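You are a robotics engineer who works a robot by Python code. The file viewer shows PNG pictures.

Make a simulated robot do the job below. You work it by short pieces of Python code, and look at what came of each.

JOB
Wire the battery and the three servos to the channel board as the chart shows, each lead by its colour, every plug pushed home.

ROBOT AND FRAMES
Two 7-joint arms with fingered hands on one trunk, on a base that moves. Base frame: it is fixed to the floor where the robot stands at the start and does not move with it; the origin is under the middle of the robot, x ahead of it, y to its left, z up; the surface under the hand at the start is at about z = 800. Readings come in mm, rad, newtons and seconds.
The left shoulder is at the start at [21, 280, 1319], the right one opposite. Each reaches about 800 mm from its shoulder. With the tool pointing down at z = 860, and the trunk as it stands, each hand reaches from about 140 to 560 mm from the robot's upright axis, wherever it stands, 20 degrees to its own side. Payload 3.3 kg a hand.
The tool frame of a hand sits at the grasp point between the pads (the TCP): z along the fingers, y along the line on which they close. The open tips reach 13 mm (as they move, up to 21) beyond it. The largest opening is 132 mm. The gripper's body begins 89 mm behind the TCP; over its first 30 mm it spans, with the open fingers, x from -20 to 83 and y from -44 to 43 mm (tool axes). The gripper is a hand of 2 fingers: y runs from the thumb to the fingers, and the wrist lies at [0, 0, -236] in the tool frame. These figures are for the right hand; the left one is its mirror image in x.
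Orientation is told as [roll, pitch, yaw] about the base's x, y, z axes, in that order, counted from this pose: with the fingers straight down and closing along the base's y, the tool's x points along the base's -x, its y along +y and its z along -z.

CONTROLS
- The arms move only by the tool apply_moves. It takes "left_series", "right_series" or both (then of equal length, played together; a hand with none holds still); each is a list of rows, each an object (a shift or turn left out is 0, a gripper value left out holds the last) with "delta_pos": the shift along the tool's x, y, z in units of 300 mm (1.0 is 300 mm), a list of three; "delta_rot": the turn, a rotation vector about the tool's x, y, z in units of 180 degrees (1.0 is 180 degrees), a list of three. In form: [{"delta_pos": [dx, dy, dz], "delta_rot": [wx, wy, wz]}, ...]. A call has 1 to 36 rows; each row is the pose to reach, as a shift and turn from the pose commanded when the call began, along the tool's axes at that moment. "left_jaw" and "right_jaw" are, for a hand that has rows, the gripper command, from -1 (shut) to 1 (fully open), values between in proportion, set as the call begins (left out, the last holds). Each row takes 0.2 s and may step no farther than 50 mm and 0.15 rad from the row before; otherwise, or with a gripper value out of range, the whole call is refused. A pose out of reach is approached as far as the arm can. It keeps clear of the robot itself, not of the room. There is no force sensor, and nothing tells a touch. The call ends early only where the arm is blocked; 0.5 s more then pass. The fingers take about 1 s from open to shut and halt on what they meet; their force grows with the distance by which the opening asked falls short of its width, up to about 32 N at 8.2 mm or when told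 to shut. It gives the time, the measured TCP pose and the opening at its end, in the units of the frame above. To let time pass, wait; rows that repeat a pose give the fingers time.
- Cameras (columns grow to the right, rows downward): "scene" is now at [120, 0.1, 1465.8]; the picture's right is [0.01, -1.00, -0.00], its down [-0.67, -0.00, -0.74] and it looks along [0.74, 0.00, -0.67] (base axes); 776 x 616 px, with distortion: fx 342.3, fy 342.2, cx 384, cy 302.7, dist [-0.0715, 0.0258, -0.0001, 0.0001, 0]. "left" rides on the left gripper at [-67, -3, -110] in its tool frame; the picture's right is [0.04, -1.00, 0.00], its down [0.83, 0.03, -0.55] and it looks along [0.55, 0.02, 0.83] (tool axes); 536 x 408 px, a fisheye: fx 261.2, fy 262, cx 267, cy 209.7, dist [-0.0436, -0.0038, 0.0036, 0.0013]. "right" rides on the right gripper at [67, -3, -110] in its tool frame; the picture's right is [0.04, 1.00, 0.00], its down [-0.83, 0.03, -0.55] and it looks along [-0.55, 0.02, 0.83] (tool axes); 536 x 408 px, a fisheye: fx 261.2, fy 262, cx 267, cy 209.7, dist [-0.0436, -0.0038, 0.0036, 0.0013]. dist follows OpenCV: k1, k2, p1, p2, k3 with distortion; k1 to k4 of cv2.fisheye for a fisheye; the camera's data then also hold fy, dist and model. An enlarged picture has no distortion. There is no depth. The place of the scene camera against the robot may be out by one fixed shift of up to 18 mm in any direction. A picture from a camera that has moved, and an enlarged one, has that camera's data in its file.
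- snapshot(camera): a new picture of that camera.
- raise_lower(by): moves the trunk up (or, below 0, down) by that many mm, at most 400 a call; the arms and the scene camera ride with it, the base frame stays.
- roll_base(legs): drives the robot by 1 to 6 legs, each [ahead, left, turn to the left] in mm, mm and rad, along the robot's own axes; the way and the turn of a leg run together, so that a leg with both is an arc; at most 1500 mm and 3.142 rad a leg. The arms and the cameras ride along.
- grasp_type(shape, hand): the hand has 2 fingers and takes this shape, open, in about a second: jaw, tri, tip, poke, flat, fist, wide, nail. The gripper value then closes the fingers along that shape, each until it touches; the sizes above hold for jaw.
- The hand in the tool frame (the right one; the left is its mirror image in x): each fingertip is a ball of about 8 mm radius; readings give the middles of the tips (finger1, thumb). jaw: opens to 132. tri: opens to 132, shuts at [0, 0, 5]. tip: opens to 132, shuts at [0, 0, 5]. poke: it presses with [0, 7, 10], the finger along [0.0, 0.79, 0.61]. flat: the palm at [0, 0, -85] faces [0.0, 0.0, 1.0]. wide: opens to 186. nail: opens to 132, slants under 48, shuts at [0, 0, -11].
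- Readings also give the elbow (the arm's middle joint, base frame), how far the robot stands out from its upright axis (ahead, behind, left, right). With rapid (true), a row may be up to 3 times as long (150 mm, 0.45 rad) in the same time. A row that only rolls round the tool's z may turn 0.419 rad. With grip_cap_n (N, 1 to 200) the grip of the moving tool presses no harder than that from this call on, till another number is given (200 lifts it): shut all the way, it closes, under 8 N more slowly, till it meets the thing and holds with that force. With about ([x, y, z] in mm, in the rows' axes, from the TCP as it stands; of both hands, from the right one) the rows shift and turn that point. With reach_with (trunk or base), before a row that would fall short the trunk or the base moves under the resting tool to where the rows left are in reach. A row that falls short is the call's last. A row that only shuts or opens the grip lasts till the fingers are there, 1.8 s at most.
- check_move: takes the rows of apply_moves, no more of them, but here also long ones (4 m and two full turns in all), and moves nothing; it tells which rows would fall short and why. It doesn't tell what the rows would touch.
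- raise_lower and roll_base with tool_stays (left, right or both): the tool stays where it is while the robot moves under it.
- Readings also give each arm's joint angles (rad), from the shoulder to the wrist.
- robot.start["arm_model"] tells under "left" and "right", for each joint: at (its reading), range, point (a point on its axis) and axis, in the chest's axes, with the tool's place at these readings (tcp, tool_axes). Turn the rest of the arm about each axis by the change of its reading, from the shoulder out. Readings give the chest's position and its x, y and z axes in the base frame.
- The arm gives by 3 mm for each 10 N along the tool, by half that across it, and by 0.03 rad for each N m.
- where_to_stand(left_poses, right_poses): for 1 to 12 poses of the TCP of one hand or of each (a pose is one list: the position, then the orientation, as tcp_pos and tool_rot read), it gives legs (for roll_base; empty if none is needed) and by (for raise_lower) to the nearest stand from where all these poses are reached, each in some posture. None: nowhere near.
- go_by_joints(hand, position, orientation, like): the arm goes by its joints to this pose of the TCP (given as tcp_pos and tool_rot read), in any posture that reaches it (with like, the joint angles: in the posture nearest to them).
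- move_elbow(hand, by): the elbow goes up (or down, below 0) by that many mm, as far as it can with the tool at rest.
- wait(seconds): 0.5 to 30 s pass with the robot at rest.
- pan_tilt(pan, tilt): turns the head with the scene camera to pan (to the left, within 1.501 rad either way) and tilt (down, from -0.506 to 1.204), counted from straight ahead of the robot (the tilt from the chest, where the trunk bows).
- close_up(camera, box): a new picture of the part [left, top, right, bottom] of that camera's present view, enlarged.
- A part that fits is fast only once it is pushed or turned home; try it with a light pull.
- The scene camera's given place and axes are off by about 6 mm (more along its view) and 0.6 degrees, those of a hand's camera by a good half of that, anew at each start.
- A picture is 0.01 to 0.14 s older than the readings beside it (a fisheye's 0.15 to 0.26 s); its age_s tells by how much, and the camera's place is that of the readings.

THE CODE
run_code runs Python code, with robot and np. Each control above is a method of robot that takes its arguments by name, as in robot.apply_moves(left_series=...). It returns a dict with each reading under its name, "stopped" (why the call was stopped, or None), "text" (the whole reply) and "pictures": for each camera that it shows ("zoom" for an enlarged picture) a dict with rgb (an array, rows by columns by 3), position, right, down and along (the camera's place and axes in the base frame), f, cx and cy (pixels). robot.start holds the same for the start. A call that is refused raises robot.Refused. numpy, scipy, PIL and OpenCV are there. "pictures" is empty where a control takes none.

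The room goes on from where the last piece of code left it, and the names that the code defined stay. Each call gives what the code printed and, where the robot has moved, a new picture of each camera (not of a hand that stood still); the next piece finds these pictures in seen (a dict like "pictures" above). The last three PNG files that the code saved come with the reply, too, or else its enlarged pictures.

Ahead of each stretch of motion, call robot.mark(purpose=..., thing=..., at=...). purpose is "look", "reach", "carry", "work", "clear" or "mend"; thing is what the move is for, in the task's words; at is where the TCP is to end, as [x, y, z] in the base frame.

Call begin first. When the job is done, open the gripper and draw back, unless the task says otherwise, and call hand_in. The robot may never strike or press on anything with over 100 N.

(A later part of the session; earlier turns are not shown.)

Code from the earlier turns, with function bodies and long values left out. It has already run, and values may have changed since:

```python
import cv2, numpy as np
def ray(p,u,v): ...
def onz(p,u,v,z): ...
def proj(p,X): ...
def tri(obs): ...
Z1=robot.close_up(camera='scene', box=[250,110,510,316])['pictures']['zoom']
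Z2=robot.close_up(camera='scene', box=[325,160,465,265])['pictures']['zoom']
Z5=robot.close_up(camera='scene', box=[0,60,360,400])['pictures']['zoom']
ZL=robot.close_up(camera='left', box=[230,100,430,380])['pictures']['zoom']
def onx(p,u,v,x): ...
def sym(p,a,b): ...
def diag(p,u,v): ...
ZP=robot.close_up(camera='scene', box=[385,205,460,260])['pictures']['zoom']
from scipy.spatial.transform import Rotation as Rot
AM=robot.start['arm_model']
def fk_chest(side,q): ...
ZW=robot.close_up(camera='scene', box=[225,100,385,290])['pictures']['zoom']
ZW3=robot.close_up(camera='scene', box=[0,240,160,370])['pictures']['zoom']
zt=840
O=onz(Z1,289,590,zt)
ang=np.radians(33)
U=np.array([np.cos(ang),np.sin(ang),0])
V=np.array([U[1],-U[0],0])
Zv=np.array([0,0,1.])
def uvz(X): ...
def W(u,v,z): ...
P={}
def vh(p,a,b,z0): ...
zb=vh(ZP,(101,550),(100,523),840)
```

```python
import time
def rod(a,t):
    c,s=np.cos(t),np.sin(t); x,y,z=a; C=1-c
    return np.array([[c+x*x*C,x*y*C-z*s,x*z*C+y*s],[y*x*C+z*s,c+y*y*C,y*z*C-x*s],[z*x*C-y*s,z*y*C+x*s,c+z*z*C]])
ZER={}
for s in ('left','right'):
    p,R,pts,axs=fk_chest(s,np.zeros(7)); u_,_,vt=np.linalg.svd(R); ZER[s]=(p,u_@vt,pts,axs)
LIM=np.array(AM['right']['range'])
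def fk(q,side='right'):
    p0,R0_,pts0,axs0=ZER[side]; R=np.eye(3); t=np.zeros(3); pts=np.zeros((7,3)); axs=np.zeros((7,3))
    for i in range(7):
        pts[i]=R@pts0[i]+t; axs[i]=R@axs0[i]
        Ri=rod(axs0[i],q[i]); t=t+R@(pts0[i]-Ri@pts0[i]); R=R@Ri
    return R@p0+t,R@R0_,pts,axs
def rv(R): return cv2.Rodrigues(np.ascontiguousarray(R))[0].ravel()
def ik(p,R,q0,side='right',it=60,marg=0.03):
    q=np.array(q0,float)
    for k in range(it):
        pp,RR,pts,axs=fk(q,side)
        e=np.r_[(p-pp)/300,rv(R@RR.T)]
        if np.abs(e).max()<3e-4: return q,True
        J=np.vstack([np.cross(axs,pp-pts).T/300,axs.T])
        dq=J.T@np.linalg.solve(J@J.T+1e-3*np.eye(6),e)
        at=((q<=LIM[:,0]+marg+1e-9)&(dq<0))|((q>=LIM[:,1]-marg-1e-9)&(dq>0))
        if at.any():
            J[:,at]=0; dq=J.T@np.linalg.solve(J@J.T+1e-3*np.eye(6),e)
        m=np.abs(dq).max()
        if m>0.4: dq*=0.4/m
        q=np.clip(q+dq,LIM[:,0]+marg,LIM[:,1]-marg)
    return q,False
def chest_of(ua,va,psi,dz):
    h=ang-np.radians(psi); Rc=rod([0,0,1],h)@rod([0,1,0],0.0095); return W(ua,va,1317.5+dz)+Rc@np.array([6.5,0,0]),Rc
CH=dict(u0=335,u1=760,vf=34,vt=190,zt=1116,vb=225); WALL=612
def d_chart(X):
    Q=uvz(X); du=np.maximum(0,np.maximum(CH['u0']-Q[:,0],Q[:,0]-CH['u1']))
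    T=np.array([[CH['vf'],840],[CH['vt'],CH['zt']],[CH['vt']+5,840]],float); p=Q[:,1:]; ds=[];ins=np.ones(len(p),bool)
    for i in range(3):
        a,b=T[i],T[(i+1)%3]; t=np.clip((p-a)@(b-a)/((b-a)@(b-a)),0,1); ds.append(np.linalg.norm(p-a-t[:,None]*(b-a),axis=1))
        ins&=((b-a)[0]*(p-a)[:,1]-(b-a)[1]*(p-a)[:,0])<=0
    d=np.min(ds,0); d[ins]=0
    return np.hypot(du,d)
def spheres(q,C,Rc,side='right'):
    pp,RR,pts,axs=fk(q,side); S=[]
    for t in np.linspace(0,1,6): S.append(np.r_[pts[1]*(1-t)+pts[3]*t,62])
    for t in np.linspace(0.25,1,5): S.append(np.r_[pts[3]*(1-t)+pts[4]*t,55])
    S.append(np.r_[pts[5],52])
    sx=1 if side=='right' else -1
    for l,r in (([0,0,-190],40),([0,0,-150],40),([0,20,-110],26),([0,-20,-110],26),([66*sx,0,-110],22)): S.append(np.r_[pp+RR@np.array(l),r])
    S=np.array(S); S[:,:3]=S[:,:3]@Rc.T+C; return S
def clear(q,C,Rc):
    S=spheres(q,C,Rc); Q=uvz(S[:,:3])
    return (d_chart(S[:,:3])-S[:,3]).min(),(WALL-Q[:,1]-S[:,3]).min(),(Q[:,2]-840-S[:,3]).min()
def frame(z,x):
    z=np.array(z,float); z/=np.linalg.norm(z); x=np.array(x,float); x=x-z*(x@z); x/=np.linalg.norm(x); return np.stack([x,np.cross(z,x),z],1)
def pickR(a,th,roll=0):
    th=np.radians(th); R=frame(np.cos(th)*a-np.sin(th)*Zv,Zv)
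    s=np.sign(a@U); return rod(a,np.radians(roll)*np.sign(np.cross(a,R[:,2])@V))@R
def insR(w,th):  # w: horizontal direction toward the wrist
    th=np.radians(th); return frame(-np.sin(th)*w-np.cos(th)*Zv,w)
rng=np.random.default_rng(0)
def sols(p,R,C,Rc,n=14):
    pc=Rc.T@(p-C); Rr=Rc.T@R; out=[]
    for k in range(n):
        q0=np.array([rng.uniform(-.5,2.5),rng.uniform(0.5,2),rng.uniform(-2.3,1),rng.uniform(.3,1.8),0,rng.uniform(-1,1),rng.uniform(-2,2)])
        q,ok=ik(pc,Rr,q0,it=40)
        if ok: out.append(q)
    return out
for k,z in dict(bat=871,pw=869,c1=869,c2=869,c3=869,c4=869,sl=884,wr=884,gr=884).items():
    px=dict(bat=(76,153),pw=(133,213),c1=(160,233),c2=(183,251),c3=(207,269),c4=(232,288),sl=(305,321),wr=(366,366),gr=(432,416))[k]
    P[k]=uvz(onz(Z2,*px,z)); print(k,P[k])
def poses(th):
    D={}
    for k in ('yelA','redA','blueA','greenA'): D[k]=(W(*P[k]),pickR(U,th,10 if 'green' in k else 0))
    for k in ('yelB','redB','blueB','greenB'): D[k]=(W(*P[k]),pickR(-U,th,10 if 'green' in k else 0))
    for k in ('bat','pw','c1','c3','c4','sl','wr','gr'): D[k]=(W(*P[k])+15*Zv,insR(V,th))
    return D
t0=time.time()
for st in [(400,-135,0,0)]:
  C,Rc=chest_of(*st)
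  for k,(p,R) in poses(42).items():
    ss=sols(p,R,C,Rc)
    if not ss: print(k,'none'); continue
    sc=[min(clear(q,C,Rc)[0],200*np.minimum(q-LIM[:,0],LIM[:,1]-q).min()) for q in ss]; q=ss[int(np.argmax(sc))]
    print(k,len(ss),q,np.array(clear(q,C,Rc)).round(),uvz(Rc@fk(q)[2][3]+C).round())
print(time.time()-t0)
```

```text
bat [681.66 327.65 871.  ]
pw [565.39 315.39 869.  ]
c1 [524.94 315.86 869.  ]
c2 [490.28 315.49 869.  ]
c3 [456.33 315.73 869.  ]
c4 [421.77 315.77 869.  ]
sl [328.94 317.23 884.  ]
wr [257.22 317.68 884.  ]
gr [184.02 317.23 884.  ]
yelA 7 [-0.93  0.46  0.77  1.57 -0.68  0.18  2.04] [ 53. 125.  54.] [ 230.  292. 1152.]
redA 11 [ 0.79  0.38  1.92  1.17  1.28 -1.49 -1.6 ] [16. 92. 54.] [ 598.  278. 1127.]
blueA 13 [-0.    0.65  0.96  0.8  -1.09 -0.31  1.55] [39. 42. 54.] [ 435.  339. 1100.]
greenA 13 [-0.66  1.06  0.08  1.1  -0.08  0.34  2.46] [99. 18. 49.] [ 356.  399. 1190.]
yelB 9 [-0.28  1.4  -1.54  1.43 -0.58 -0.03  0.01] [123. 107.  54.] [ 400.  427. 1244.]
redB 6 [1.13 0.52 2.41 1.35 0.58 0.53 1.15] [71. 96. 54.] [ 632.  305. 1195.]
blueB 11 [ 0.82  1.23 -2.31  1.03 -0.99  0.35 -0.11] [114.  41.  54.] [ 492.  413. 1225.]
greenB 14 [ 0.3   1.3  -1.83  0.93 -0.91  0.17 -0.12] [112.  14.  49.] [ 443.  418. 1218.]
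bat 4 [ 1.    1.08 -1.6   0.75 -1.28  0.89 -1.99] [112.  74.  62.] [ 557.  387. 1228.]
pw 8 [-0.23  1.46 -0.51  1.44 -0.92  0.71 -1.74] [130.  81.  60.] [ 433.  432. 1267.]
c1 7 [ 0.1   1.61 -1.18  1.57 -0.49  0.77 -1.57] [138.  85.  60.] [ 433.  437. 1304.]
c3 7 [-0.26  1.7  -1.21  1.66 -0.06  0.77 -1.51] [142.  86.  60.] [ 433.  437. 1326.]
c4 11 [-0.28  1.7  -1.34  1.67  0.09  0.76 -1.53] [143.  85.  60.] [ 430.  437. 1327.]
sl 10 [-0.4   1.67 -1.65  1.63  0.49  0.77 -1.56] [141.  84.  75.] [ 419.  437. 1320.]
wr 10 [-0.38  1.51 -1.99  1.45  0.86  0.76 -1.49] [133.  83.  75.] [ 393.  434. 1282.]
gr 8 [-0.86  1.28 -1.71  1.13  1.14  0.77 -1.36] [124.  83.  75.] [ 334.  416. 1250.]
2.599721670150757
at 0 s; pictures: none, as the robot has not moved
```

```python
def manifold(p,R,C,Rc,q0,step=0.08,n=45):
    pc=Rc.T@(p-C); Rr=Rc.T@R; out=[q0]
    for sg in (1,-1):
        q=q0.copy(); prev=None
        for k in range(n):
            pp,RR,pts,axs=fk(q); J=np.vstack([np.cross(axs,pp-pts).T/300,axs.T]); nv=np.linalg.svd(J)[2][-1]
            if prev is None: nv=nv*sg
            elif nv@prev<0: nv=-nv
            prev=nv; qn=q+step*nv
            if (qn<LIM[:,0]+0.03).any() or (qn>LIM[:,1]-0.03).any(): break
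            q,ok=ik(pc,Rr,qn,it=8)
            if not ok: break
            out.append(q) if sg==1 else out.insert(0,q)
    return out
def jm(q): return np.minimum(q-LIM[:,0],LIM[:,1]-q).min()
def best(p,R,C,Rc,seeds):
    pc=Rc.T@(p-C); Rr=Rc.T@R; bq=None;bs=-9
    for s in seeds:
        q,ok=ik(pc,Rr,s)
        if not ok or q[6]>0.9: continue
        for q in manifold(p,R,C,Rc,q,0.12,25):
            if q[6]>0.9: continue
            sc=min(jm(q),clear(q,C,Rc)[0]/200)
            if sc>bs: bs,bq=sc,q
        break
    return bs,bq
seeds=[np.array(s) for s in ([1.0,1.08,-1.6,.75,-1.2,.6,-2.2],[0.3,1.5,-1.3,1.4,-0.5,0.5,-1.5],[0.3,1.3,-1.8,1.0,-0.9,0.2,-0.1],[1.5,0.8,-2.2,1.2,-1.0,-0.5,-2.6],[1.2,1.2,-1.2,1.2,-1.0,-0.5,-2.6],[0.3,1.3,0,1.2,-0.5,-0.9,-2.6])]
t0=time.time()
for st in [(370,-135,0,0),(370,-155,15,0),(360,-167,30,0),(360,-167,30,-80),(330,-172,45,-100)]:
  C,Rc=chest_of(*st); print(st,uvz(C+Rc@np.array([14,-280,0])).round())
  for k,(p,R) in poses(45).items():
    bs,q=best(p,R,C,Rc,seeds)
    if q is None: print('  ',k,'none'); continue
    print('  ',k,round(bs,2),q,np.array(clear(q,C,Rc)).round(),uvz(Rc@fk(q)[2][3]+C).round())
print(time.time()-t0)
```

```text
(370, -135, 0, 0) [ 390.  145. 1317.]
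   yelA none
   redA 0.07 [ 1.07  1.31 -2.49  1.33  0.62 -0.05 -2.93] [127.  90.  58.] [ 459.  422. 1255.]
   blueA 0.23 [ 0.91  1.21 -2.34  0.94  0.61  0.16 -2.73] [115.  45.  58.] [ 473.  411. 1228.]
   greenA 0.17 [ 0.74  1.29 -2.38  0.96  0.78  0.02 -2.83] [117.  19.  53.] [ 442.  419. 1230.]
   yelB 0.64 [-0.47  1.45 -1.25  1.49 -0.63 -0.05 -0.01] [129. 106.  58.] [ 370.  431. 1259.]
   redB 0.27 [ 1.08  1.16 -2.28  1.18 -1.19  0.27  0.03] [118.  96.  58.] [ 501.  403. 1237.]
   blueB 0.37 [ 0.8   1.26 -2.13  1.01 -1.1   0.29 -0.19] [116.  41.  58.] [ 460.  415. 1230.]
   greenB 0.56 [ 0.46  1.34 -1.94  1.01 -0.91  0.16 -0.1 ] [118.  15.  53.] [ 422.  422. 1231.]
   bat 0.49 [ 1.14  0.93 -2.07  0.59 -0.96  1.27 -1.77] [107.  65.  55.] [ 560.  364. 1224.]
   pw 0.66 [ 0.95  1.42 -1.83  1.33 -0.72  0.88 -1.62] [131.  77.  53.] [ 444.  429. 1271.]
   c1 0.67 [ 0.89  1.51 -1.87  1.44 -0.62  0.86 -1.62] [134.  77.  53.] [ 419.  434. 1284.]
   c3 0.7 [-0.44  1.65 -0.89  1.57 -0.19  0.86 -1.52] [139.  77.  53.] [ 407.  437. 1312.]
   c4 0.7 [-0.36  1.67 -1.13  1.59 -0.03  0.85 -1.51] [140.  77.  53.] [ 403.  437. 1317.]
   sl 0.71 [-0.02  1.69 -1.82  1.61  0.26  0.86 -1.58] [142.  76.  68.] [ 384.  437. 1325.]
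   wr 0.68 [-0.47  1.55 -1.75  1.47  0.71  0.85 -1.49] [135.  75.  68.] [ 371.  435. 1292.]
   gr 0.39 [-0.76  1.34 -1.73  1.19  1.07  0.84 -1.35] [126.  76.  68.] [ 323.  422. 1254.]
(370, -155, 15, 0) [ 317.  121. 1317.]
   yelA none
   redA 0.11 [ 1.18  0.95 -2.45  1.01  0.41  0.13 -2.84] [108.  97.  58.] [ 414.  381. 1228.]
   blueA none
   greenA 0.19 [ 0.91  0.91 -2.38  0.5   0.58  0.31 -2.75] [82. 19. 53.] [ 396.  368. 1182.]
   yelB 0.41 [ 0.79  1.38 -2.08  1.36 -1.06 -0.08 -0.17] [121. 103.  58.] [ 290.  404. 1252.]
   redB none
   blueB 0.32 [ 0.46  0.84  0.12  0.36 -1.14 -1.56 -1.44] [68. 29. 58.] [ 368.  360. 1158.]
   greenB 0.36 [ 0.21  0.95  0.07  0.5  -1.1  -1.32 -1.36] [72. 15. 53.] [ 315.  367. 1160.]
   bat none
   pw 0.43 [ 1.24  0.85 -2.14  0.78 -0.99  1.14 -1.83] [110.  77.  53.] [ 451.  367. 1236.]
   c1 0.46 [ 1.25  1.02 -2.1   1.01 -0.94  1.02 -1.8 ] [117.  77.  53.] [ 409.  390. 1250.]
   c3 0.52 [ 1.18  1.24 -2.03  1.22 -0.95  0.9  -1.87] [123.  77.  53.] [ 350.  406. 1261.]
   c4 0.53 [ 1.14  1.33 -2.01  1.3  -0.94  0.87 -1.91] [126.  77.  53.] [ 324.  408. 1267.]
   sl 0.53 [ 1.05  1.55 -2.02  1.43 -0.94  0.84 -2.06] [138.  72.  68.] [ 262.  407. 1292.]
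   wr 0.71 [-0.35  1.67 -1.02  1.48 -0.49  0.93 -1.98] [143.  75.  68.] [ 257.  407. 1318.]
   gr 0.71 [ 0.05  1.66 -1.66  1.41 -0.29  0.99 -2.04] [143.  76.  68.] [ 239.  403. 1315.]
(360, -167, 30, 0) [ 238.   86. 1317.]
   yelA none
   redA none
   blueA none
   greenA none
   yelB 0.22 [ 1.17  0.97 -2.32  1.06 -1.24  0.03 -0.29] [118. 111.  58.] [ 263.  363. 1228.]
   redB none
   blueB none
   greenB none
   bat none
   pw none
   c1 none
   c3 0.14 [ 1.29  0.58 -2.42  0.61 -0.95  1.34 -1.93] [91. 77. 53.] [ 371.  329. 1225.]
   c4 0.25 [ 1.27  0.66 -2.32  0.66 -1.16  1.24 -2.14] [95. 77. 53.] [ 351.  339. 1226.]
   sl 0.29 [ 1.33  1.03 -2.22  1.05 -1.18  0.98 -2.18] [138.  76.  68.] [ 258.  372. 1261.]
   wr 0.28 [ 1.34  1.19 -2.29  1.13 -1.16  0.94 -2.29] [151.  73.  68.] [ 211.  373. 1270.]
   gr 0.24 [ 1.23  1.3  -2.25  1.08 -1.22  0.93 -2.5 ] [157.  67.  68.] [ 176.  367. 1268.]
(360, -167, 30, -80) [ 238.   86. 1237.]
   yelA none
   redA 0.16 [ 1.4   0.62 -2.4   0.8   0.13  0.37 -2.84] [36. 97. 58.] [ 370.  338. 1174.]
   blueA none
   greenA none
   yelB 0.05 [ 1.58  1.13 -2.5   1.39 -1.41 -0.03 -0.24] [ 90. 107.  58.] [ 231.  377. 1216.]
   redB none
   blueB 0.03 [ 0.67  0.62 -0.25  0.76  0.13 -1.98 -2.6 ] [ 5. 41. 58.] [ 305.  312. 1065.]
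   greenB 0.19 [ 0.89  0.79 -0.34  0.34 -1.07 -1.56 -1.51] [38. 15. 53.] [ 293.  350. 1125.]
   bat none
   pw none
   c1 none
   c3 0.21 [ 1.56  0.74 -2.35  0.93 -1.2   1.19 -1.99] [63. 77. 53.] [ 346.  357. 1215.]
   c4 0.24 [ 1.59  0.87 -2.31  1.07 -1.22  1.09 -2.  ] [73. 77. 53.] [ 310.  369. 1221.]
   sl 0.16 [ 1.74  1.16 -2.4   1.32 -1.31  0.95 -2.12] [98. 76. 68.] [ 226.  378. 1240.]
   wr 0.03 [ 1.83  1.32 -2.5   1.34 -1.43  0.87 -2.32] [109.  68.  68.] [ 177.  372. 1239.]
   gr 0.4 [-0.75  1.91 -0.34  1.47 -0.94  1.04 -2.23] [117.  76.  68.] [ 168.  366. 1284.]
(330, -172, 45, -100) [ 147.   40. 1217.]
   yelA 0.06 [ 1.55  0.56 -2.5   1.08  0.15  0.32 -2.92] [103. 126.  58.] [ 227.  320. 1190.]
   redA none
   blueA none
   greenA none
   yelB none
   redB none
   blueB none
   greenB none
   bat none
   pw none
   c1 none
   c3 none
   c4 none
   sl none
   wr none
   gr none
7.747699737548828
at 0 s; pictures: none, as the robot has not moved
```

```python
def base_clear(ua,va,psi):
    h=np.radians(psi); f=np.array([np.cos(h),np.sin(h)]); l=np.array([np.sin(h),-np.cos(h)]); out=[]
    for leg in ((40,50),(800,52),(-76,52)):
        d=np.array(leg)-[ua,va]; a=np.abs([d@f,d@l])-(272-70)
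        out.append(np.linalg.norm(np.maximum(a,0))+min(a.max(),0)-70-26)
    return min(out)
def best2(p,R,C,Rc,seeds):
    pc=Rc.T@(p-C); Rr=Rc.T@R; bq=None;bs=-9;n=0
    for s in seeds:
        q,ok=ik(pc,Rr,s,it=40)
        if not ok or q[6]>0.9 or q[2]>0.6: continue
        for q in manifold(p,R,C,Rc,q,0.12,25):
            sc=min(jm(q),clear(q,C,Rc)[0]/150)
            if sc>bs: bs,bq=sc,q
        n+=1
        if n==2: break
    return bs,bq
seedsA=[np.array(s) for s in ([0.9,1.2,-2.3,1.0,0.6,0.1,-2.7],[-0.2,1.3,-1.3,1.2,0.8,0.1,-2.7],[0.3,1.2,-2.0,1.2,0.9,-0.3,-2.5],[-0.7,1.2,-1.0,1.0,0.9,-0.3,-2.5])]
t0=time.time()
for psi in (0,-10,-20,-30):
  va=-(100*(np.cos(np.radians(psi))+abs(np.sin(np.radians(psi))))+30)
  ua=250
  while base_clear(ua,va,psi)<20: ua+=10
  for dz in (0,-60):
   for th in (38,50):
    C,Rc=chest_of(ua,va,psi,dz); D=poses(th)
    print(psi,ua,round(va),dz,th,uvz(C+Rc@np.array([14,-280,0])).round(),[round(best2(*D[k],C,Rc,seedsA)[0],2) for k in ('yelA','redA','blueA','greenA')])
print(time.time()-t0)
```

```text
0 360 -130 0 38 [ 380.  150. 1317.] [-9, np.float64(0.12), np.float64(0.33), np.float64(0.3)]
0 360 -130 0 50 [ 380.  150. 1317.] [-9, np.float64(0.05), np.float64(0.19), np.float64(0.08)]
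0 360 -130 -60 38 [ 380.  150. 1257.] [-9, -9, np.float64(0.12), np.float64(0.03)]
0 360 -130 -60 50 [ 380.  150. 1257.] [-9, np.float64(0.08), -9, np.float64(0.04)]
-10 330 -146 0 38 [ 399.  126. 1317.] [np.float64(0.03), np.float64(0.3), np.float64(0.49), np.float64(0.36)]
-10 330 -146 0 50 [ 399.  126. 1317.] [np.float64(0.03), np.float64(0.17), np.float64(0.38), np.float64(0.33)]
-10 330 -146 -60 38 [ 399.  126. 1257.] [-9, np.float64(0.09), np.float64(0.35), np.float64(0.36)]
-10 330 -146 -60 50 [ 399.  126. 1257.] [-9, np.float64(0.26), np.float64(0.16), np.float64(0.22)]
-20 310 -158 0 38 [ 425.   98. 1317.] [np.float64(0.1), np.float64(0.39), np.float64(0.24), -9]
-20 310 -158 0 50 [ 425.   98. 1317.] [np.float64(0.17), np.float64(0.44), np.float64(0.56), np.float64(0.52)]
-20 310 -158 -60 38 [ 425.   98. 1257.] [-9, np.float64(0.33), np.float64(0.34), np.float64(0.29)]
-20 310 -158 -60 50 [ 425.   98. 1257.] [np.float64(0.05), np.float64(0.41), np.float64(0.45), np.float64(0.43)]
-30 290 -167 0 38 [ 448.   66. 1317.] [np.float64(0.12), np.float64(0.39), -9, -9]
-30 290 -167 0 50 [ 448.   66. 1317.] [np.float64(0.14), np.float64(0.46), np.float64(0.23), np.float64(0.03)]
-30 290 -167 -60 38 [ 448.   66. 1257.] [-9, np.float64(0.19), np.float64(0.16), np.float64(0.05)]
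-30 290 -167 -60 50 [ 448.   66. 1257.] [-9, np.float64(0.29), np.float64(0.26), np.float64(0.22)]
3.535426378250122
at 0 s; pictures: none, as the robot has not moved
```

```python
seedsB=[np.array(s) for s in ([0.3,1.3,-1.8,1.0,-0.9,0.2,-0.1],[-0.4,1.4,-1.2,1.4,-0.6,0,0],[-0.6,1.1,-1.2,0.8,-0.6,0,0])]
seedsI=[np.array(s) for s in ([0.3,1.5,-1.3,1.4,-0.5,0.8,-1.5],[-0.5,1.5,-1.5,1.4,0.5,0.8,-1.4],[0.8,1.1,-1.8,0.8,-0.9,1,-1.7])]
for psi in (0,-10,-20):
  va=-(100*(np.cos(np.radians(psi))+abs(np.sin(np.radians(psi))))+30)
  ua=250
  while base_clear(ua,va,psi)<20: ua+=10
  for dz in (0,50,100):
   for th in (38,45):
    C,Rc=chest_of(ua,va,psi,dz); D=poses(th)
    f=lambda ks,sd:np.array([max(-1,best2(*D[k],C,Rc,sd)[0]) for k in ks])
    print(psi,ua,round(va),dz,th,f(('yelA','redA','blueA','greenA'),seedsA),f(('yelB','redB','blueB','greenB'),seedsB),f(('bat','pw','c4','sl','wr','gr'),seedsI))
```

```text
0 360 -130 0 38 [-1.    0.12  0.33  0.3 ] [0.68 0.18 0.27 0.44] [0.57 0.72 0.76 0.73 0.73 0.53]
0 360 -130 0 45 [-1.    0.07  0.24  0.16] [0.86 0.25 0.36 0.53] [0.48 0.73 0.91 0.87 0.74 0.45]
0 360 -130 50 38 [ 0.11  0.28  0.04 -1.  ] [ 0.7   0.08 -1.    0.16] [0.58 0.82 0.93 0.89 0.77 0.58]
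0 360 -130 50 45 [0.03 0.21 0.4  0.36] [0.85 0.34 0.44 0.6 ] [0.41 0.82 1.09 0.96 0.79 0.49]
0 360 -130 100 38 [ 0.26  0.05 -1.   -1.  ] [ 0.69 -1.   -1.   -1.  ] [0.32 0.88 1.1  0.97 0.8  0.6 ]
0 360 -130 100 45 [ 0.2   0.38 -1.   -1.  ] [ 0.84  0.12 -1.   -1.  ] [-1.    0.79  1.11  0.98  0.8   0.5 ]
-10 330 -146 0 38 [0.03 0.3  0.49 0.36] [0.73 0.29 0.43 0.56] [0.6  0.93 0.86 0.67 0.4  0.19]
-10 330 -146 0 45 [0.07 0.23 0.46 0.43] [0.78 0.38 0.53 0.72] [0.55 0.89 0.92 0.53 0.31 0.11]
-10 330 -146 50 38 [ 0.15  0.47 -1.   -1.  ] [0.83 0.16 0.12 0.12] [0.64 1.1  0.96 0.71 0.47 0.27]
-10 330 -146 50 45 [0.19 0.39 0.12 0.05] [0.86 0.44 0.51 0.54] [0.31 0.98 0.93 0.6  0.36 0.18]
-10 330 -146 100 38 [ 0.22 -1.   -1.   -1.  ] [ 0.62 -1.   -1.   -1.  ] [-1.    1.02  0.99  0.74  0.51  0.3 ]
-10 330 -146 100 45 [ 0.32  0.28 -1.   -1.  ] [ 0.82  0.21 -1.   -1.  ] [-1.    0.76  0.96  0.64  0.43  0.39]
-20 310 -158 0 38 [ 0.1   0.39  0.24 -1.  ] [0.59 0.47 0.45 0.42] [ 0.81  0.91  0.45  0.23  0.09 -1.  ]
-20 310 -158 0 45 [0.13 0.47 0.47 0.35] [0.63 0.6  0.63 0.58] [ 0.65  0.7   0.31  0.11 -1.   -1.  ]
-20 310 -158 50 38 [ 0.21  0.34 -1.   -1.  ] [ 0.66  0.32 -1.   -1.  ] [0.7  1.02 0.55 0.32 0.18 0.11]
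-20 310 -158 50 45 [ 0.23  0.53 -1.   -1.  ] [ 0.7   0.65  0.49 -1.  ] [-1.    0.86  0.43  0.22  0.19  0.14]
-20 310 -158 100 38 [-1 -1 -1 -1] [-1 -1 -1 -1] [-1.    0.92  0.62  0.38  0.25  0.26]
-20 310 -158 100 45 [ 0.32 -1.   -1.   -1.  ] [ 0.55  0.28 -1.   -1.  ] [-1.    0.59  0.57  0.43  0.34 -1.  ]
at 0 s; pictures: none, as the robot has not moved
```

```python
ST=dict(robot.start)
def upd(r):
    for k,v in r.items():
        if k not in('pictures',): ST[k]=v
    if r.get('stopped'): print('STOPPED',r['stopped'])
    return r
def leg_between(a,b):
    th=b[2]-a[2]; d=np.array(b[:2])-np.array(a[:2]); m=a[2]+th/2
    k=1 if abs(th)<1e-6 else (th/2)/np.sin(th/2)
    return [float(k*(d@[np.cos(m),np.sin(m)])),float(k*(d@[-np.sin(m),np.cos(m)])),float(th)]
def stand(ua,va,psi): return [*W(ua,va,0)[:2],ang-np.radians(psi)]
a=list(ST['robot x, y, heading']); print(uvz([a[0],a[1],0]))
b=stand(-400,-370,-5); c=stand(345,-360,-5)
legs=[leg_between(a,b),leg_between(b,c)]; print(legs)
robot.mark(purpose='reach',thing='the leads on the table with the channel board',at=[float(x) for x in W(811,-170,1041)])
r=upd(robot.roll_base(legs=legs)); print(r['text'])
r=upd(robot.pan_tilt(pan=-1.45,tilt=0.85)); print(r['text'])
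print(c)
```

```text
[-727.81 -343.52    0.  ]
[[317.4559828688487, 106.94299586040003, 0.6632251157578453], [741.293492650874, -74.89297532792291, 0.0]]
clock: 9.2
left_tcp_pos: [1160.2, 1093.4, 1002.6]
left_tool_rot: [0.001, 0.002, 0.657]
left_width: 132.0
left_shape: jaw
left_fingertips: [[-0.3, 74.6, 5.0], [0.3, -74.7, 5.3]]
left_joint angles: [0.85, -0.07, -0.051, 1.187, -0.019, -2.028, 1.676]
left_elbow: [942.9, 956.7, 1147.3]
right_tcp_pos: [1392.6, 681.6, 1041.4]
right_tool_rot: [0.0, 0.001, 0.655]
right_width: 132.0
right_shape: jaw
right_fingertips: [[0.2, 74.3, 5.1], [0.7, -73.8, 4.2]]
right_joint angles: [1.784, 0.405, -1.82, 1.417, -1.435, 0.211, 1.004]
right_elbow: [1355.0, 476.9, 1370.9]
trunk travel left (down, up): [-600.0, 161.0]
robot x, y, heading: [898.4, 593.1, 0.654]
stands out: [606.0, 302.0, 335.0, 441.0]
chest position: [903.5, 596.6, 1318.3]
chest axes: [[0.7934, 0.6086, -0.0091], [-0.6087, 0.7934, 0.0002], [0.0073, 0.0054, 1.0]]
head pan, tilt: [0.005, 0.726]
clock: 11.2
left_tcp_pos: [1163.1, 1094.2, 1002.1]
left_tool_rot: [0.001, 0.002, 0.657]
left_width: 132.0
left_shape: jaw
left_fingertips: [[-0.3, 74.6, 5.0], [0.3, -74.7, 5.3]]
left_joint angles: [0.852, -0.07, -0.051, 1.182, -0.019, -2.026, 1.676]
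left_elbow: [946.3, 953.1, 1148.1]
right_tcp_pos: [1392.9, 682.3, 1040.4]
right_tool_rot: [0.0, 0.001, 0.655]
right_width: 132.0
right_shape: jaw
right_fingertips: [[0.2, 74.3, 5.1], [0.7, -73.8, 4.2]]
right_joint angles: [1.784, 0.403, -1.822, 1.412, -1.433, 0.213, 1.0]
right_elbow: [1358.6, 476.9, 1367.5]
trunk travel left (down, up): [-600.0, 161.0]
robot x, y, heading: [898.2, 593.0, 0.654]
stands out: [607.0, 302.0, 335.0, 440.0]
chest position: [903.8, 596.6, 1318.3]
chest axes: [[0.7934, 0.6086, -0.0095], [-0.6087, 0.7934, 0.0004], [0.0077, 0.0055, 1.0]]
head pan, tilt: [-1.45, 0.85]
[np.float64(891.6627650960895), np.float64(597.2125831280468), np.float64(0.6632251157578453)]
at 11 s; pictures: scene, right, left
```

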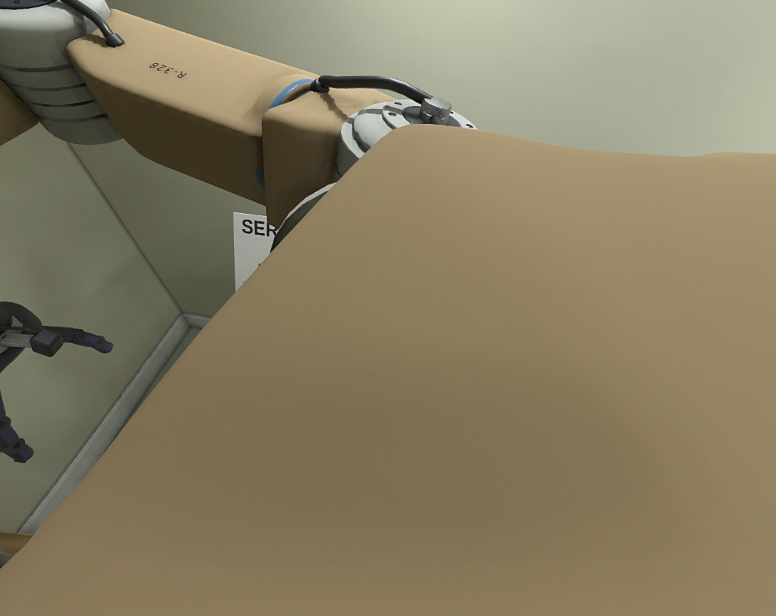

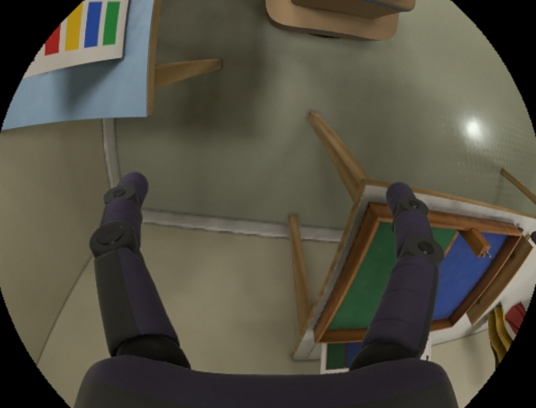

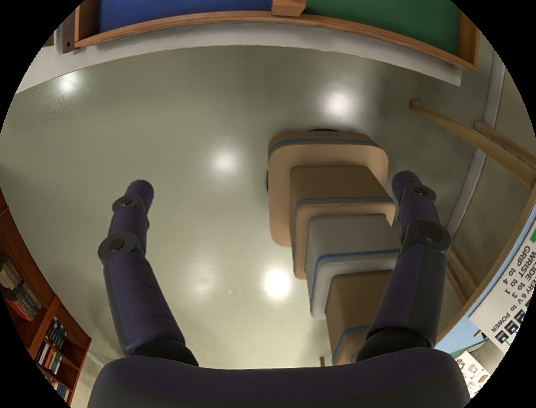

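```python
S1=seen['scene']; R1=seen['right']; L1=seen['left']
ZA=robot.close_up(camera='right', box=[20,0,240,150])['pictures']['zoom']
ZC=robot.close_up(camera='left', box=[390,190,536,408])['pictures']['zoom']
ZD=robot.close_up(camera='scene', box=[150,180,330,340])['pictures']['zoom']
```

```text
at 11 s; pictures: 023_zoom.png, 024_zoom.png, 025_zoom.png
```

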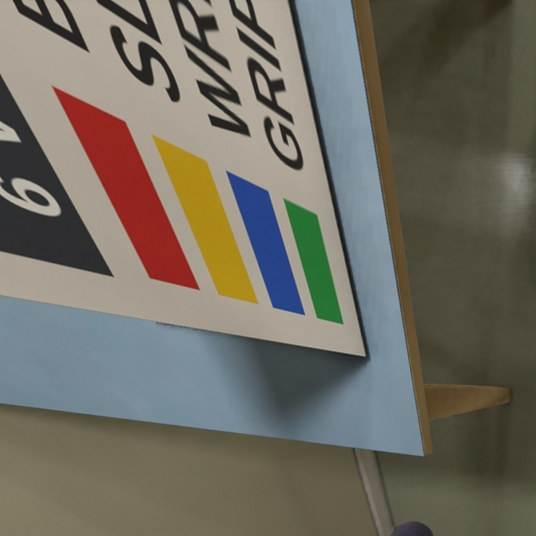

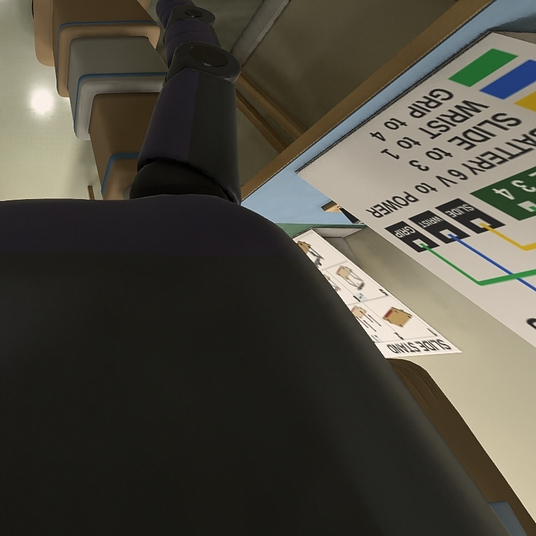

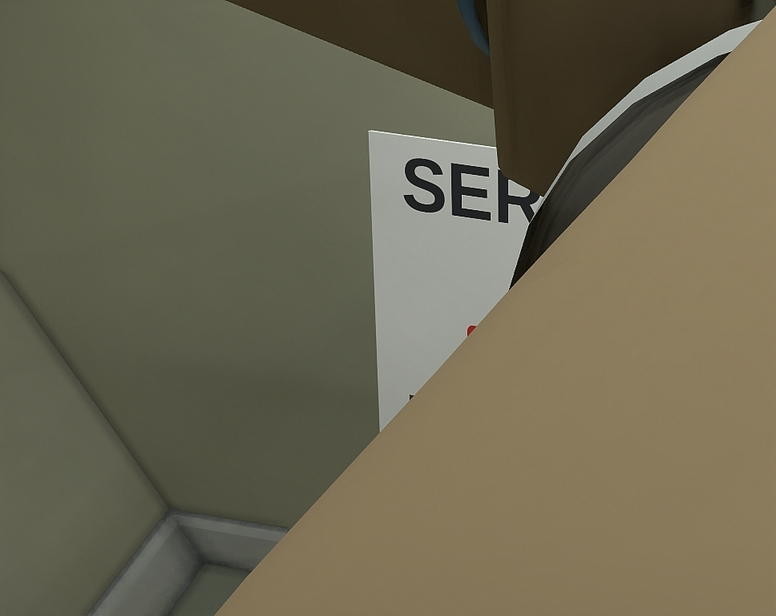

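```python
def T(n,obs):
    X,e=tri(obs); print(n,uvz(X),np.round(e,1)); return X
T('chart FL',[(ZA,366,357),(ZC,492,33),(Z1,63,277)]);T('chart FL',[(ZA,366,357),(ZC,492,33)]);T('chart FL',[(ZA,366,357),(Z1,63,277)])
T('table FL',[(ZA,424,456),(Z1,19,262)])
T('chart FR',[(ZC,296,173),(Z1,178,413)])
T('chart TL',[(ZD,369,131),(Z1,129,60)])
print('wall corner floor',uvz(onz(ZD,204,563,0)), 'top', uvz(onz(ZD,170,511,100)))
print('leg',uvz(onz(ZA,510,395,0)), uvz(onz(ZC,268,96,0)),uvz(onz(ZC,275,150,0)))
for z in (830,840): print([uvz(onz(ZA,*p,z)) for p in [(424,456),(353,0),(0,404),(366,357),(292,0)]],[uvz(onz(ZC,*p,z)) for p in [(245,203),(490,5)]])
print(uvz([898.2,593,0]))
```

```text
chart FL [746.14  34.74 838.58] [4.4 6.3 5.9]
chart FL [743.83  42.22 828.4 ] [2.3 2.3]
chart FL [741.92  33.15 845.77] [1.9 1.9]
table FL [823.32  -4.87 846.2 ] [2.2 2.2]
chart FR [339.67  31.79 832.85] [5.9 5.9]
chart TL [ 745.3   185.44 1107.99] [3.3 3.3]
wall corner floor [1622.84  607.62    0.  ] top [1634.2   619.21  100.  ]
leg [784.41  42.87   0.  ] [-297.57 1054.07    0.  ] [-956.11 1516.1     0.  ]
[array([827.21,   0.35, 830.  ]), array([565.38,  -1.41, 830.  ]), array([827.69, 429.96, 830.  ]), array([741.7 ,  40.34, 830.  ]), array([569.8 ,  35.16, 830.  ])] [array([172.06,  -7.04, 830.  ]), array([789.75, -13.34, 830.  ])]
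[array([824.64,  -4.39, 840.  ]), array([570.99,  -6.09, 840.  ]), array([825.11, 411.8 , 840.  ]), array([741.8 ,  34.36, 840.  ]), array([575.27,  29.33, 840.  ])] [array([198.21, -29.18, 840.  ]), array([794.  , -35.25, 840.  ])]
[ 348.19 -352.91    0.  ]
at 11 s; pictures: none, as the robot has not moved
```

```python
CH.update(u0=330,u1=750,vf=32,vt=187,zt=1112); WALL=615
RD=np.diag([-1.,1,-1])
def R_of(rpy): return Rot.from_euler('xyz',rpy).as_matrix()@RD
def rpy_of(R): return [float(x) for x in Rot.from_matrix(R@RD).as_euler('xyz')]
def cur(): return np.array(ST['right_tcp_pos'],float),R_of(ST['right_tool_rot'])
def chest(): return np.array(ST['chest position'],float),np.array(ST['chest axes'],float).T
def qnow(): return np.array(ST['right_joint angles'],float)
from scipy.interpolate import CubicSpline, PchipInterpolator
from scipy.spatial.transform import RotationSpline, Slerp
from scipy.ndimage import gaussian_filter1d
def path(wps,vmax=40,wmax=0.12,smooth=0.06,start=None,ease=True):
    p0,R0_=start if start is not None else cur()
    ps=np.array([p0]+[w[0] for w in wps],float); Rs=Rot.from_matrix(np.array([R0_]+[w[1] for w in wps]))
    c=np.array([max(np.linalg.norm(ps[i+1]-ps[i])/vmax,(Rs[i].inv()*Rs[i+1]).magnitude()/wmax,1e-3) for i in range(len(ps)-1)])
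    s=np.r_[0,np.cumsum(c)]; N=400; ss=np.linspace(0,s[-1],N)
    Pp=np.stack([np.interp(ss,s,ps[:,k]) for k in range(3)],1); Q=Slerp(s,Rs)(ss).as_quat()
    for i in range(1,N):
        if Q[i]@Q[i-1]<0: Q[i]*=-1
    if len(wps)>1 and smooth>0:
        def sm(A):
            E=np.vstack([2*A[0]-A[:0:-1],A,2*A[-1]-A[-2::-1]]); return gaussian_filter1d(E,smooth*N,axis=0)[N-1:2*N-1]
        Pp=sm(Pp); Q=sm(Q)
    n=int(np.ceil(s[-1]))+(2 if ease else 0); n=max(n,1)
    w=np.ones(n)
    if ease and n>=5: w[0]=w[-1]=0.3; w[1]=w[-2]=0.7
    elif ease and n>=3: w[0]=w[-1]=0.5
    t=np.cumsum(w)/w.sum()*(N-1); ii=np.arange(N)
    Po=np.stack([np.interp(t,ii,Pp[:,k]) for k in range(3)],1); Qo=np.stack([np.interp(t,ii,Q[:,k]) for k in range(4)],1)
    return [(Po[i],Rot.from_quat(Qo[i]).as_matrix()) for i in range(n)]
def rows_of(pl,start=None):
    p0,R0_=start if start is not None else cur()
    return [dict(delta_pos=[float(x) for x in R0_.T@(p-p0)/300],delta_rot=[float(x) for x in Rot.from_matrix(R0_.T@R).as_rotvec()/np.pi]) for p,R in pl]
def jaw(w): return float(np.clip(w/66-1,-1,1))
def sim(pl,q=None,CR=None,show=True,every=2):
    C,Rc=CR or chest(); q=qnow() if q is None else q; out=[]
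    for i,(p,R) in enumerate(pl):
        q,ok=ik(Rc.T@(p-C),Rc.T@R,q); out.append(q)
        if show and (i%every==0 or i==len(pl)-1 or not ok): print(i,ok,uvz(p).round(),q,np.array(clear(q,C,Rc)).round(),'elb',uvz(Rc@fk(q)[2][3]+C).round())
    return out
def status():
    p,R=cur(); C,Rc=chest(); q=qnow()
    print('t',ST['clock'],'tcp',uvz(p),'w',ST['right_width'],'q',q,'elbow',uvz(ST['right_elbow']).round(),'clear',np.array(clear(q,C,Rc)).round(),'tips',ST['right_fingertips'])
def go(pl,w=None,start=None,**kw):
    a=dict(right_series=rows_of(pl,start))
    if w is not None: a['right_jaw']=jaw(w)
    r=upd(robot.apply_moves(**a,**kw)); status(); return r
p,R=cur(); print(R.T@(R1['position']-p),R.T@R1['along'],R.T@R1['right'],R.T@R1['down'])
C,Rc=chest(); pp,RR,_,_=fk(qnow()); print(Rc@pp+C-p, rv((Rc@RR).T@R))
Rl=pickR(-U,65)
pl=path([(W(740,-90,1150),pickR(-U,85)),(W(430,232,1190),Rl)],start=cur())
qs=sim(pl)
print(robot.check_move(right_series=rows_of(pl)))
```

```text
[  67.12   -1.87 -109.53] [-0.55  0.02  0.83] [0.04 1.   0.  ] [-0.83  0.03 -0.55]
[-3.41 -2.84  3.74] [ 0.  0. -0.]
0 True [ 806. -153. 1049.] [ 1.8   0.41 -1.84  1.41 -1.44  0.24  0.99] [263. 558. 293.] elb [ 669.   -5. 1375.]
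2 True [ 773. -121. 1099.] [ 2.01  0.52 -1.94  1.62 -1.43  0.41  1.09] [270. 526. 343.] elb [ 645.   27. 1421.]
4 True [ 730.  -79. 1145.] [ 2.24  0.64 -2.07  1.8  -1.44  0.58  1.11] [259. 490. 388.] elb [ 606.   63. 1461.]
6 True [ 677.  -25. 1158.] [ 2.46  0.8  -2.26  1.98 -1.43  0.67  1.06] [220. 447. 401.] elb [ 558.  106. 1476.]
8 False [ 622.   32. 1165.] [ 2.72  0.9  -2.54  2.13 -1.44  0.72  0.97] [187. 418. 403.] elb [ 508.  135. 1486.]
9 False [ 595.   61. 1169.] [ 2.75  0.92 -2.54  2.24 -1.44  0.72  1.04] [186. 414. 397.] elb [ 501.  139. 1485.]
10 False [ 567.   89. 1172.] [ 2.8   0.93 -2.54  2.36 -1.44  0.74  1.13] [188. 412. 394.] elb [ 493.  141. 1487.]
11 False [ 540.  118. 1176.] [ 2.87  0.94 -2.54  2.48 -1.44  0.79  1.22] [191. 409. 395.] elb [ 481.  144. 1491.]
12 False [ 512.  146. 1179.] [ 2.93  0.95 -2.54  2.48 -1.44  0.83  1.28] [199. 406. 405.] elb [ 471.  147. 1492.]
13 False [ 485.  175. 1183.] [ 2.94  0.96 -2.54  2.48 -1.44  0.85  1.33] [201. 404. 407.] elb [ 469.  149. 1491.]
14 False [ 457.  203. 1186.] [ 2.94  0.96 -2.54  2.48 -1.44  0.86  1.37] [202. 403. 407.] elb [ 469.  150. 1490.]
15 False [ 438.  223. 1189.] [ 2.94  0.97 -2.54  2.48 -1.44  0.88  1.4 ] [202. 403. 407.] elb [ 468.  150. 1489.]
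16 False [ 430.  232. 1190.] [ 2.94  0.97 -2.54  2.48 -1.44  0.88  1.41] [203. 402. 407.] elb [ 468.  151. 1488.]
{'stopped': None, 'text': 'right hand would fall short: row 10, 11, 12, 13, 14, 15, 16, 17 (row 10: joint 3, 5 at its end (1 is at the shoulder); short by 42.0 mm and 0.035 rad; another posture of the arm reaches the last pose; with reach_with the robot looks for a place from which the rows are in reach)\nright fingertips at the last pose, as now bent (base frame): [[1241.0, 207.0, 1187.0], [1322.0, 82.0, 1187.0]]', 'right hand would fall short': 'row 10, 11, 12, 13, 14, 15, 16, 17 (row 10: joint 3, 5 at its end (1 is at the shoulder); short by 42.0 mm and 0.035 rad; another posture of the arm reaches the last pose; with reach_with the robot looks for a place from which the rows are in reach)', 'right fingertips at the last pose, as now bent (base frame)': [[1241.0, 207.0, 1187.0], [1322.0, 82.0, 1187.0]], 'pictures': {}}
at 11 s; pictures: scene
```

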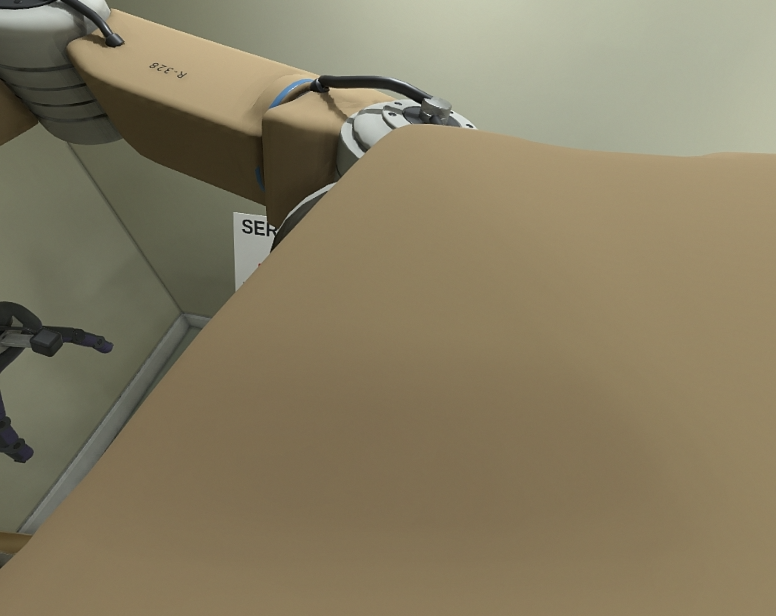

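```python
C0,Rc=chest()
for dz,tp,th in ((60,(430,260,1170),65),(60,(400,270,1170),70)):
  C=C0+dz*Zv; p=W(*tp); R=pickR(-U,th)
  q,ok=ik(Rc.T@(p-C),Rc.T@R,np.array([0.3,1.9,-1.5,1.5,-0.5,0.3,0]))
  print(dz,tp,ok)
  M=manifold(p,R,C,Rc,q,0.2,20)
  for q in M[::2]:
    cl=[];zz=[]
    for t in np.linspace(0,1,21):
        qq=qnow()*(1-t)+q*t; pp,RR,_,_=fk(qq)
        tips=np.array([Rc@(pp+RR@np.array([0,y,5]))+C for y in (-75,75)])
        cl.append(min(clear(qq,C,Rc)[0],d_chart(tips).min()-8)); zz.append(uvz(Rc@pp+C))
    zz=np.array(zz); a,b=zz[0],zz[-1]; e=(b-a)/np.linalg.norm(b-a)
    print('  ',q,round(jm(q),2),'elb',uvz(Rc@fk(q)[2][3]+C).round(),'min clear',round(min(cl)),'zmin',zz[:,2].min().round(),'dev',np.linalg.norm(np.cross(zz-a,e),axis=1).max().round())
```

```text
60 (430, 260, 1170) True
   [ 0.21  2.23 -0.83  1.84 -1.35  0.51 -0.06] 0.12 elb [ 396.  168. 1542.] min clear -23 zmin 992.0 dev 146.0
   [ 0.02  2.36 -0.9   1.88 -1.06  0.6   0.02] 0.21 elb [ 424.  145. 1569.] min clear -25 zmin 974.0 dev 167.0
   [-0.16  2.47 -0.99  1.91 -0.75  0.66  0.11] 0.1 elb [ 457.  121. 1586.] min clear -35 zmin 956.0 dev 187.0
60 (400, 270, 1170) True
   [ 0.53  2.26 -1.03  1.86 -1.42  0.42 -0.18] 0.05 elb [ 338.  170. 1530.] min clear -20 zmin 1007.0 dev 130.0
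   [ 0.31  2.36 -1.08  1.9  -1.13  0.51 -0.11] 0.21 elb [ 365.  151. 1563.] min clear -22 zmin 985.0 dev 153.0
   [ 0.1   2.45 -1.14  1.94 -0.83  0.58 -0.03] 0.12 elb [ 400.  131. 1587.] min clear -29 zmin 964.0 dev 175.0
   [-0.1   2.52 -1.23  1.96 -0.52  0.63  0.07] 0.04 elb [ 439.  112. 1599.] min clear -40 zmin 943.0 dev 199.0
at 11 s; pictures: none, as the robot has not moved
```

```python
for dz,tp,th in ((150,(420,250,1200),70),):
  C=C0+dz*Zv; p=W(*tp); R=pickR(-U,th)
  q,ok=ik(Rc.T@(p-C),Rc.T@R,np.array([0.3,1.9,-1.5,1.5,-0.5,0.3,0]))
  print(dz,tp,ok)
  M=manifold(p,R,C,Rc,q,0.2,20)
  for q in M:
    cl=[];zz=[]
    for t in np.linspace(0,1,21):
        qq=qnow()*(1-t)+q*t; pp,RR,_,_=fk(qq)
        tips=np.array([Rc@(pp+RR@np.array([0,y,5]))+C for y in (-75,75)])
        cl.append(min(clear(qq,C,Rc)[0],d_chart(tips).min()-8)); zz.append(uvz(Rc@pp+C))
    zz=np.array(zz); a,b=zz[0],zz[-1]; e=(b-a)/np.linalg.norm(b-a)
    print('  ',q,round(jm(q),2),'elb',uvz(Rc@fk(q)[2][3]+C).round(),'min clear',round(min(cl)),'zmin',zz[:,2].min().round(),'dev',np.linalg.norm(np.cross(zz-a,e),axis=1).max().round())
```

```text
150 (420, 250, 1200) True
   [ 0.62  2.1  -1.11  1.93 -1.39  0.27 -0.01] 0.07 elb [ 350.  194. 1577.] min clear -8 zmin 1089.0 dev 109.0
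   [ 0.48  2.14 -1.09  1.94 -1.27  0.31  0.02] 0.19 elb [ 361.  187. 1595.] min clear -8 zmin 1077.0 dev 120.0
   [ 0.35  2.18 -1.07  1.96 -1.14  0.35  0.05] 0.33 elb [ 374.  180. 1611.] min clear -8 zmin 1066.0 dev 131.0
   [ 0.22  2.23 -1.06  1.97 -1.    0.38  0.08] 0.34 elb [ 390.  172. 1626.] min clear -8 zmin 1056.0 dev 143.0
   [ 0.1   2.27 -1.07  1.99 -0.86  0.41  0.12] 0.29 elb [ 408.  163. 1639.] min clear -8 zmin 1046.0 dev 154.0
   [-0.02  2.32 -1.08  2.   -0.72  0.43  0.15] 0.25 elb [ 427.  153. 1649.] min clear -8 zmin 1036.0 dev 165.0
   [-0.14  2.37 -1.1   2.   -0.57  0.45  0.19] 0.2 elb [ 448.  143. 1655.] min clear -8 zmin 1026.0 dev 176.0
   [-0.25  2.41 -1.13  2.01 -0.42  0.47  0.24] 0.16 elb [ 469.  133. 1659.] min clear -8 zmin 1017.0 dev 187.0
   [-0.36  2.45 -1.16  2.02 -0.26  0.48  0.28] 0.12 elb [ 491.  124. 1659.] min clear -8 zmin 1008.0 dev 197.0
   [-0.47  2.49 -1.19  2.02 -0.11  0.49  0.32] 0.08 elb [ 513.  115. 1655.] min clear -10 zmin 998.0 dev 208.0
   [-0.58  2.52 -1.23  2.02  0.04  0.49  0.36] 0.05 elb [ 535.  106. 1648.] min clear -18 zmin 989.0 dev 219.0
at 11 s; pictures: none, as the robot has not moved
```

```python
p0,R00=cur()
def yawR(R,deg): return rod(Zv,np.radians(deg))@R
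def trial(dz,wps,show=False):
    C=C0+dz*Zv
    pl=path(wps,start=(p0+dz*Zv,R00))
    qs=sim(pl,CR=(C,Rc),show=show,every=3)
    q=qs[-1]; print('dz',dz,'n',len(pl),'minjm',round(min(jm(x) for x in qs),2),'minclear',round(min(clear(x,C,Rc)[0] for x in qs)),'end',q)
    for s in np.linspace(0,208,11)[1:]:
        q=sim(pl[-1:],q=q,CR=(C+s*V,Rc),show=False)[0]
    print('   after slide',q,uvz(Rc@fk(q)[2][3]+C+208*V).round())
    pl2=path([(W(373,464,846),pickR(-U,45))],start=pl[-1])
    q2=sim(pl2,q=q,CR=(C+208*V,Rc),show=False); print('   at redB',q2[-1],np.array(clear(q2[-1],C+208*V,Rc)).round(),np.linalg.norm(Rc@fk(q2[-1])[0]+C+208*V-pl2[-1][0]).round(1))
    return pl
for dz in (50,100):
  for z in (1000,1060):
    trial(dz,[(W(880,0,z+30),pickR(-U,90)),(W(850,190,z),pickR(-U,90)),(W(700,335,z),pickR(-U,85)),(W(430,400,z),pickR(-U,70))])
```

```text
dz 50 n 24 minjm 0.03 minclear -6 end [ 1.08  1.34 -2.03  0.3  -1.36  0.58 -0.9 ]
   after slide [ 1.02  1.85 -1.59  2.04 -1.35 -0.02  0.25] [ 369.  423. 1396.]
   at redB [ 0.67  1.   -1.99  0.71 -1.17  0.39 -0.15] [124.  99.  58.] 0.1
dz 50 n 24 minjm 0.03 minclear 39 end [ 1.14  1.23 -2.54  0.06 -1.44  1.17 -1.01]
   after slide [ 2.94  0.99 -2.54  2.48 -1.44  0.89  1.21] [ 468.  362. 1534.]
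   at redB [ 0.9   0.98 -2.54  0.93 -0.83  0.59  0.18] [135.  99.  58.] 0.1
dz 100 n 25 minjm 0.03 minclear -10 end [ 0.75  1.18 -2.1   0.16 -1.1   0.91 -0.67]
   after slide [ 0.75  0.89 -2.09  0.06 -1.44  0.94 -0.73] [ 534.  333. 1260.]
   at redB [ 0.51  0.7  -2.48  0.29 -0.77  0.93  0.15] [83. 99. 58.] 0.1
dz 100 n 24 minjm 0.03 minclear 40 end [ 1.1   1.31 -2.06  0.23 -1.41  0.6  -0.97]
   after slide [ 0.81  0.94 -2.54  0.06 -1.44  1.38 -0.79] [ 526.  348. 1273.]
   at redB [ 0.51  0.7  -2.48  0.29 -0.77  0.93  0.15] [83. 99. 58.] 0.1
at 11 s; pictures: none, as the robot has not moved
```

```python
sh=7*U+205*V
def trial2(dz,wps,show=False):
    C=C0+dz*Zv+sh
    pl=path(wps,start=(p0+dz*Zv+sh,R00))
    qs=sim(pl,CR=(C,Rc),show=show,every=3)
    q=qs[-1]
    tc=min(d_chart(np.array([p+R@np.array([0,y,5]) for y in (-60,0,60)])).min()-10 for p,R in pl)
    print('dz',dz,'n',len(pl),'minjm',round(min(jm(x) for x in qs),2),'minclear',round(min(clear(x,C,Rc)[0] for x in qs)),round(tc),'end',q, np.linalg.norm(Rc@fk(q)[0]+C-pl[-1][0]).round(1))
    pl2=path([(W(373,464,846),pickR(-U,45))],start=pl[-1])
    q2=sim(pl2,q=q,CR=(C,Rc),show=False); print('   at redB',q2[-1],np.array(clear(q2[-1],C,Rc)).round(),np.linalg.norm(Rc@fk(q2[-1])[0]+C-pl2[-1][0]).round(1))
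    return pl
for dz in (50,):
  for z in (960,1020):
    trial2(dz,[(W(860,200,z+30),pickR(-U,90)),(W(800,340,z),pickR(-U,90)),(W(600,440,z),pickR(-U,75)),(W(440,460,z-20),pickR(-U,60))],show=True)
ZL3=robot.close_up(camera='left', box=[250,110,470,310])['pictures']['zoom']
```

```text
0 True [ 821.   56. 1084.] [ 1.77  0.41 -1.84  1.36 -1.41  0.21  0.95] [129. 355. 328.] elb [ 679.  198. 1414.]
3 True [ 843.  141. 1029.] [ 1.67  0.54 -1.95  1.21 -1.29  0.19  0.73] [ 37. 318. 273.] elb [ 670.  235. 1383.]
6 True [841. 239. 983.] [ 1.59  0.68 -2.04  1.06 -1.16  0.23  0.5 ] [ 35. 280. 227.] elb [ 653.  273. 1359.]
9 True [790. 334. 963.] [ 1.57  0.92 -2.1   1.12 -1.1   0.23  0.33] [107. 223. 207.] elb [ 610.  330. 1353.]
12 True [695. 392. 960.] [ 1.61  1.15 -2.16  1.27 -1.17  0.2   0.21] [159. 171. 203.] elb [ 558.  375. 1358.]
15 True [590. 437. 957.] [ 1.64  1.35 -2.24  1.35 -1.26  0.17  0.07] [193. 126. 197.] elb [ 506.  401. 1357.]
18 True [478. 455. 945.] [ 1.58  1.48 -2.32  1.42 -1.29  0.12  0.01] [191. 108. 177.] elb [ 467.  414. 1350.]
20 True [440. 460. 940.] [ 1.53  1.51 -2.36  1.43 -1.27  0.11 -0.01] [191. 103. 169.] elb [ 457.  416. 1347.]
dz 50 n 21 minjm 0.05 minclear 15 71 end [ 1.53  1.51 -2.36  1.43 -1.27  0.11 -0.01] 0.1
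   at redB [ 0.88  1.   -2.51  0.93 -0.83  0.57  0.17] [135.  99.  58.] 0.1
0 True [ 822.   58. 1088.] [ 1.77  0.41 -1.84  1.36 -1.42  0.22  0.95] [129. 354. 331.] elb [ 678.  199. 1416.]
3 True [ 846.  157. 1062.] [ 1.74  0.57 -1.95  1.21 -1.35  0.23  0.69] [ 51. 310. 306.] elb [ 665.  243. 1402.]
6 True [ 832.  264. 1036.] [ 1.72  0.78 -2.03  1.15 -1.28  0.24  0.47] [ 64. 255. 280.] elb [ 636.  298. 1390.]
9 True [ 767.  353. 1021.] [ 1.75  1.03 -2.1   1.24 -1.28  0.22  0.29] [123. 200. 265.] elb [ 586.  353. 1384.]
12 True [ 665.  407. 1020.] [ 1.83  1.28 -2.17  1.38 -1.42  0.17  0.15] [175. 156. 262.] elb [ 526.  393. 1381.]
14 False [ 593.  436. 1018.] [ 2.14  1.38 -2.54  1.45 -1.44  0.18  0.08] [199. 128. 260.] elb [ 491.  407. 1387.]
15 False [ 555.  445. 1014.] [ 2.3   1.43 -2.54  1.49 -1.44  0.18  0.06] [196. 132. 284.] elb [ 479.  410. 1390.]
16 False [ 517.  450. 1010.] [ 2.36  1.47 -2.54  1.54 -1.44  0.16  0.05] [189. 136. 286.] elb [ 468.  414. 1384.]
17 False [ 479.  455. 1005.] [ 1.91  1.38 -2.54  1.37 -1.44  0.22 -0.02] [195. 109. 223.] elb [ 495.  406. 1371.]
18 False [ 452.  459. 1001.] [ 2.27  1.5  -2.54  1.51 -1.44  0.15 -0.  ] [196. 125. 262.] elb [ 464.  415. 1375.]
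19 False [ 440.  460. 1000.] [ 2.27  1.5  -2.54  1.5  -1.44  0.15 -0.01] [196. 124. 261.] elb [ 462.  415. 1374.]
dz 50 n 20 minjm 0.03 minclear 39 72 end [ 2.27  1.5  -2.54  1.5  -1.44  0.15 -0.01] 179.2
   at redB [ 0.89  1.   -2.53  0.93 -0.82  0.58  0.18] [135.  99.  58.] 0.1
at 11 s; pictures: 028_zoom.png
```

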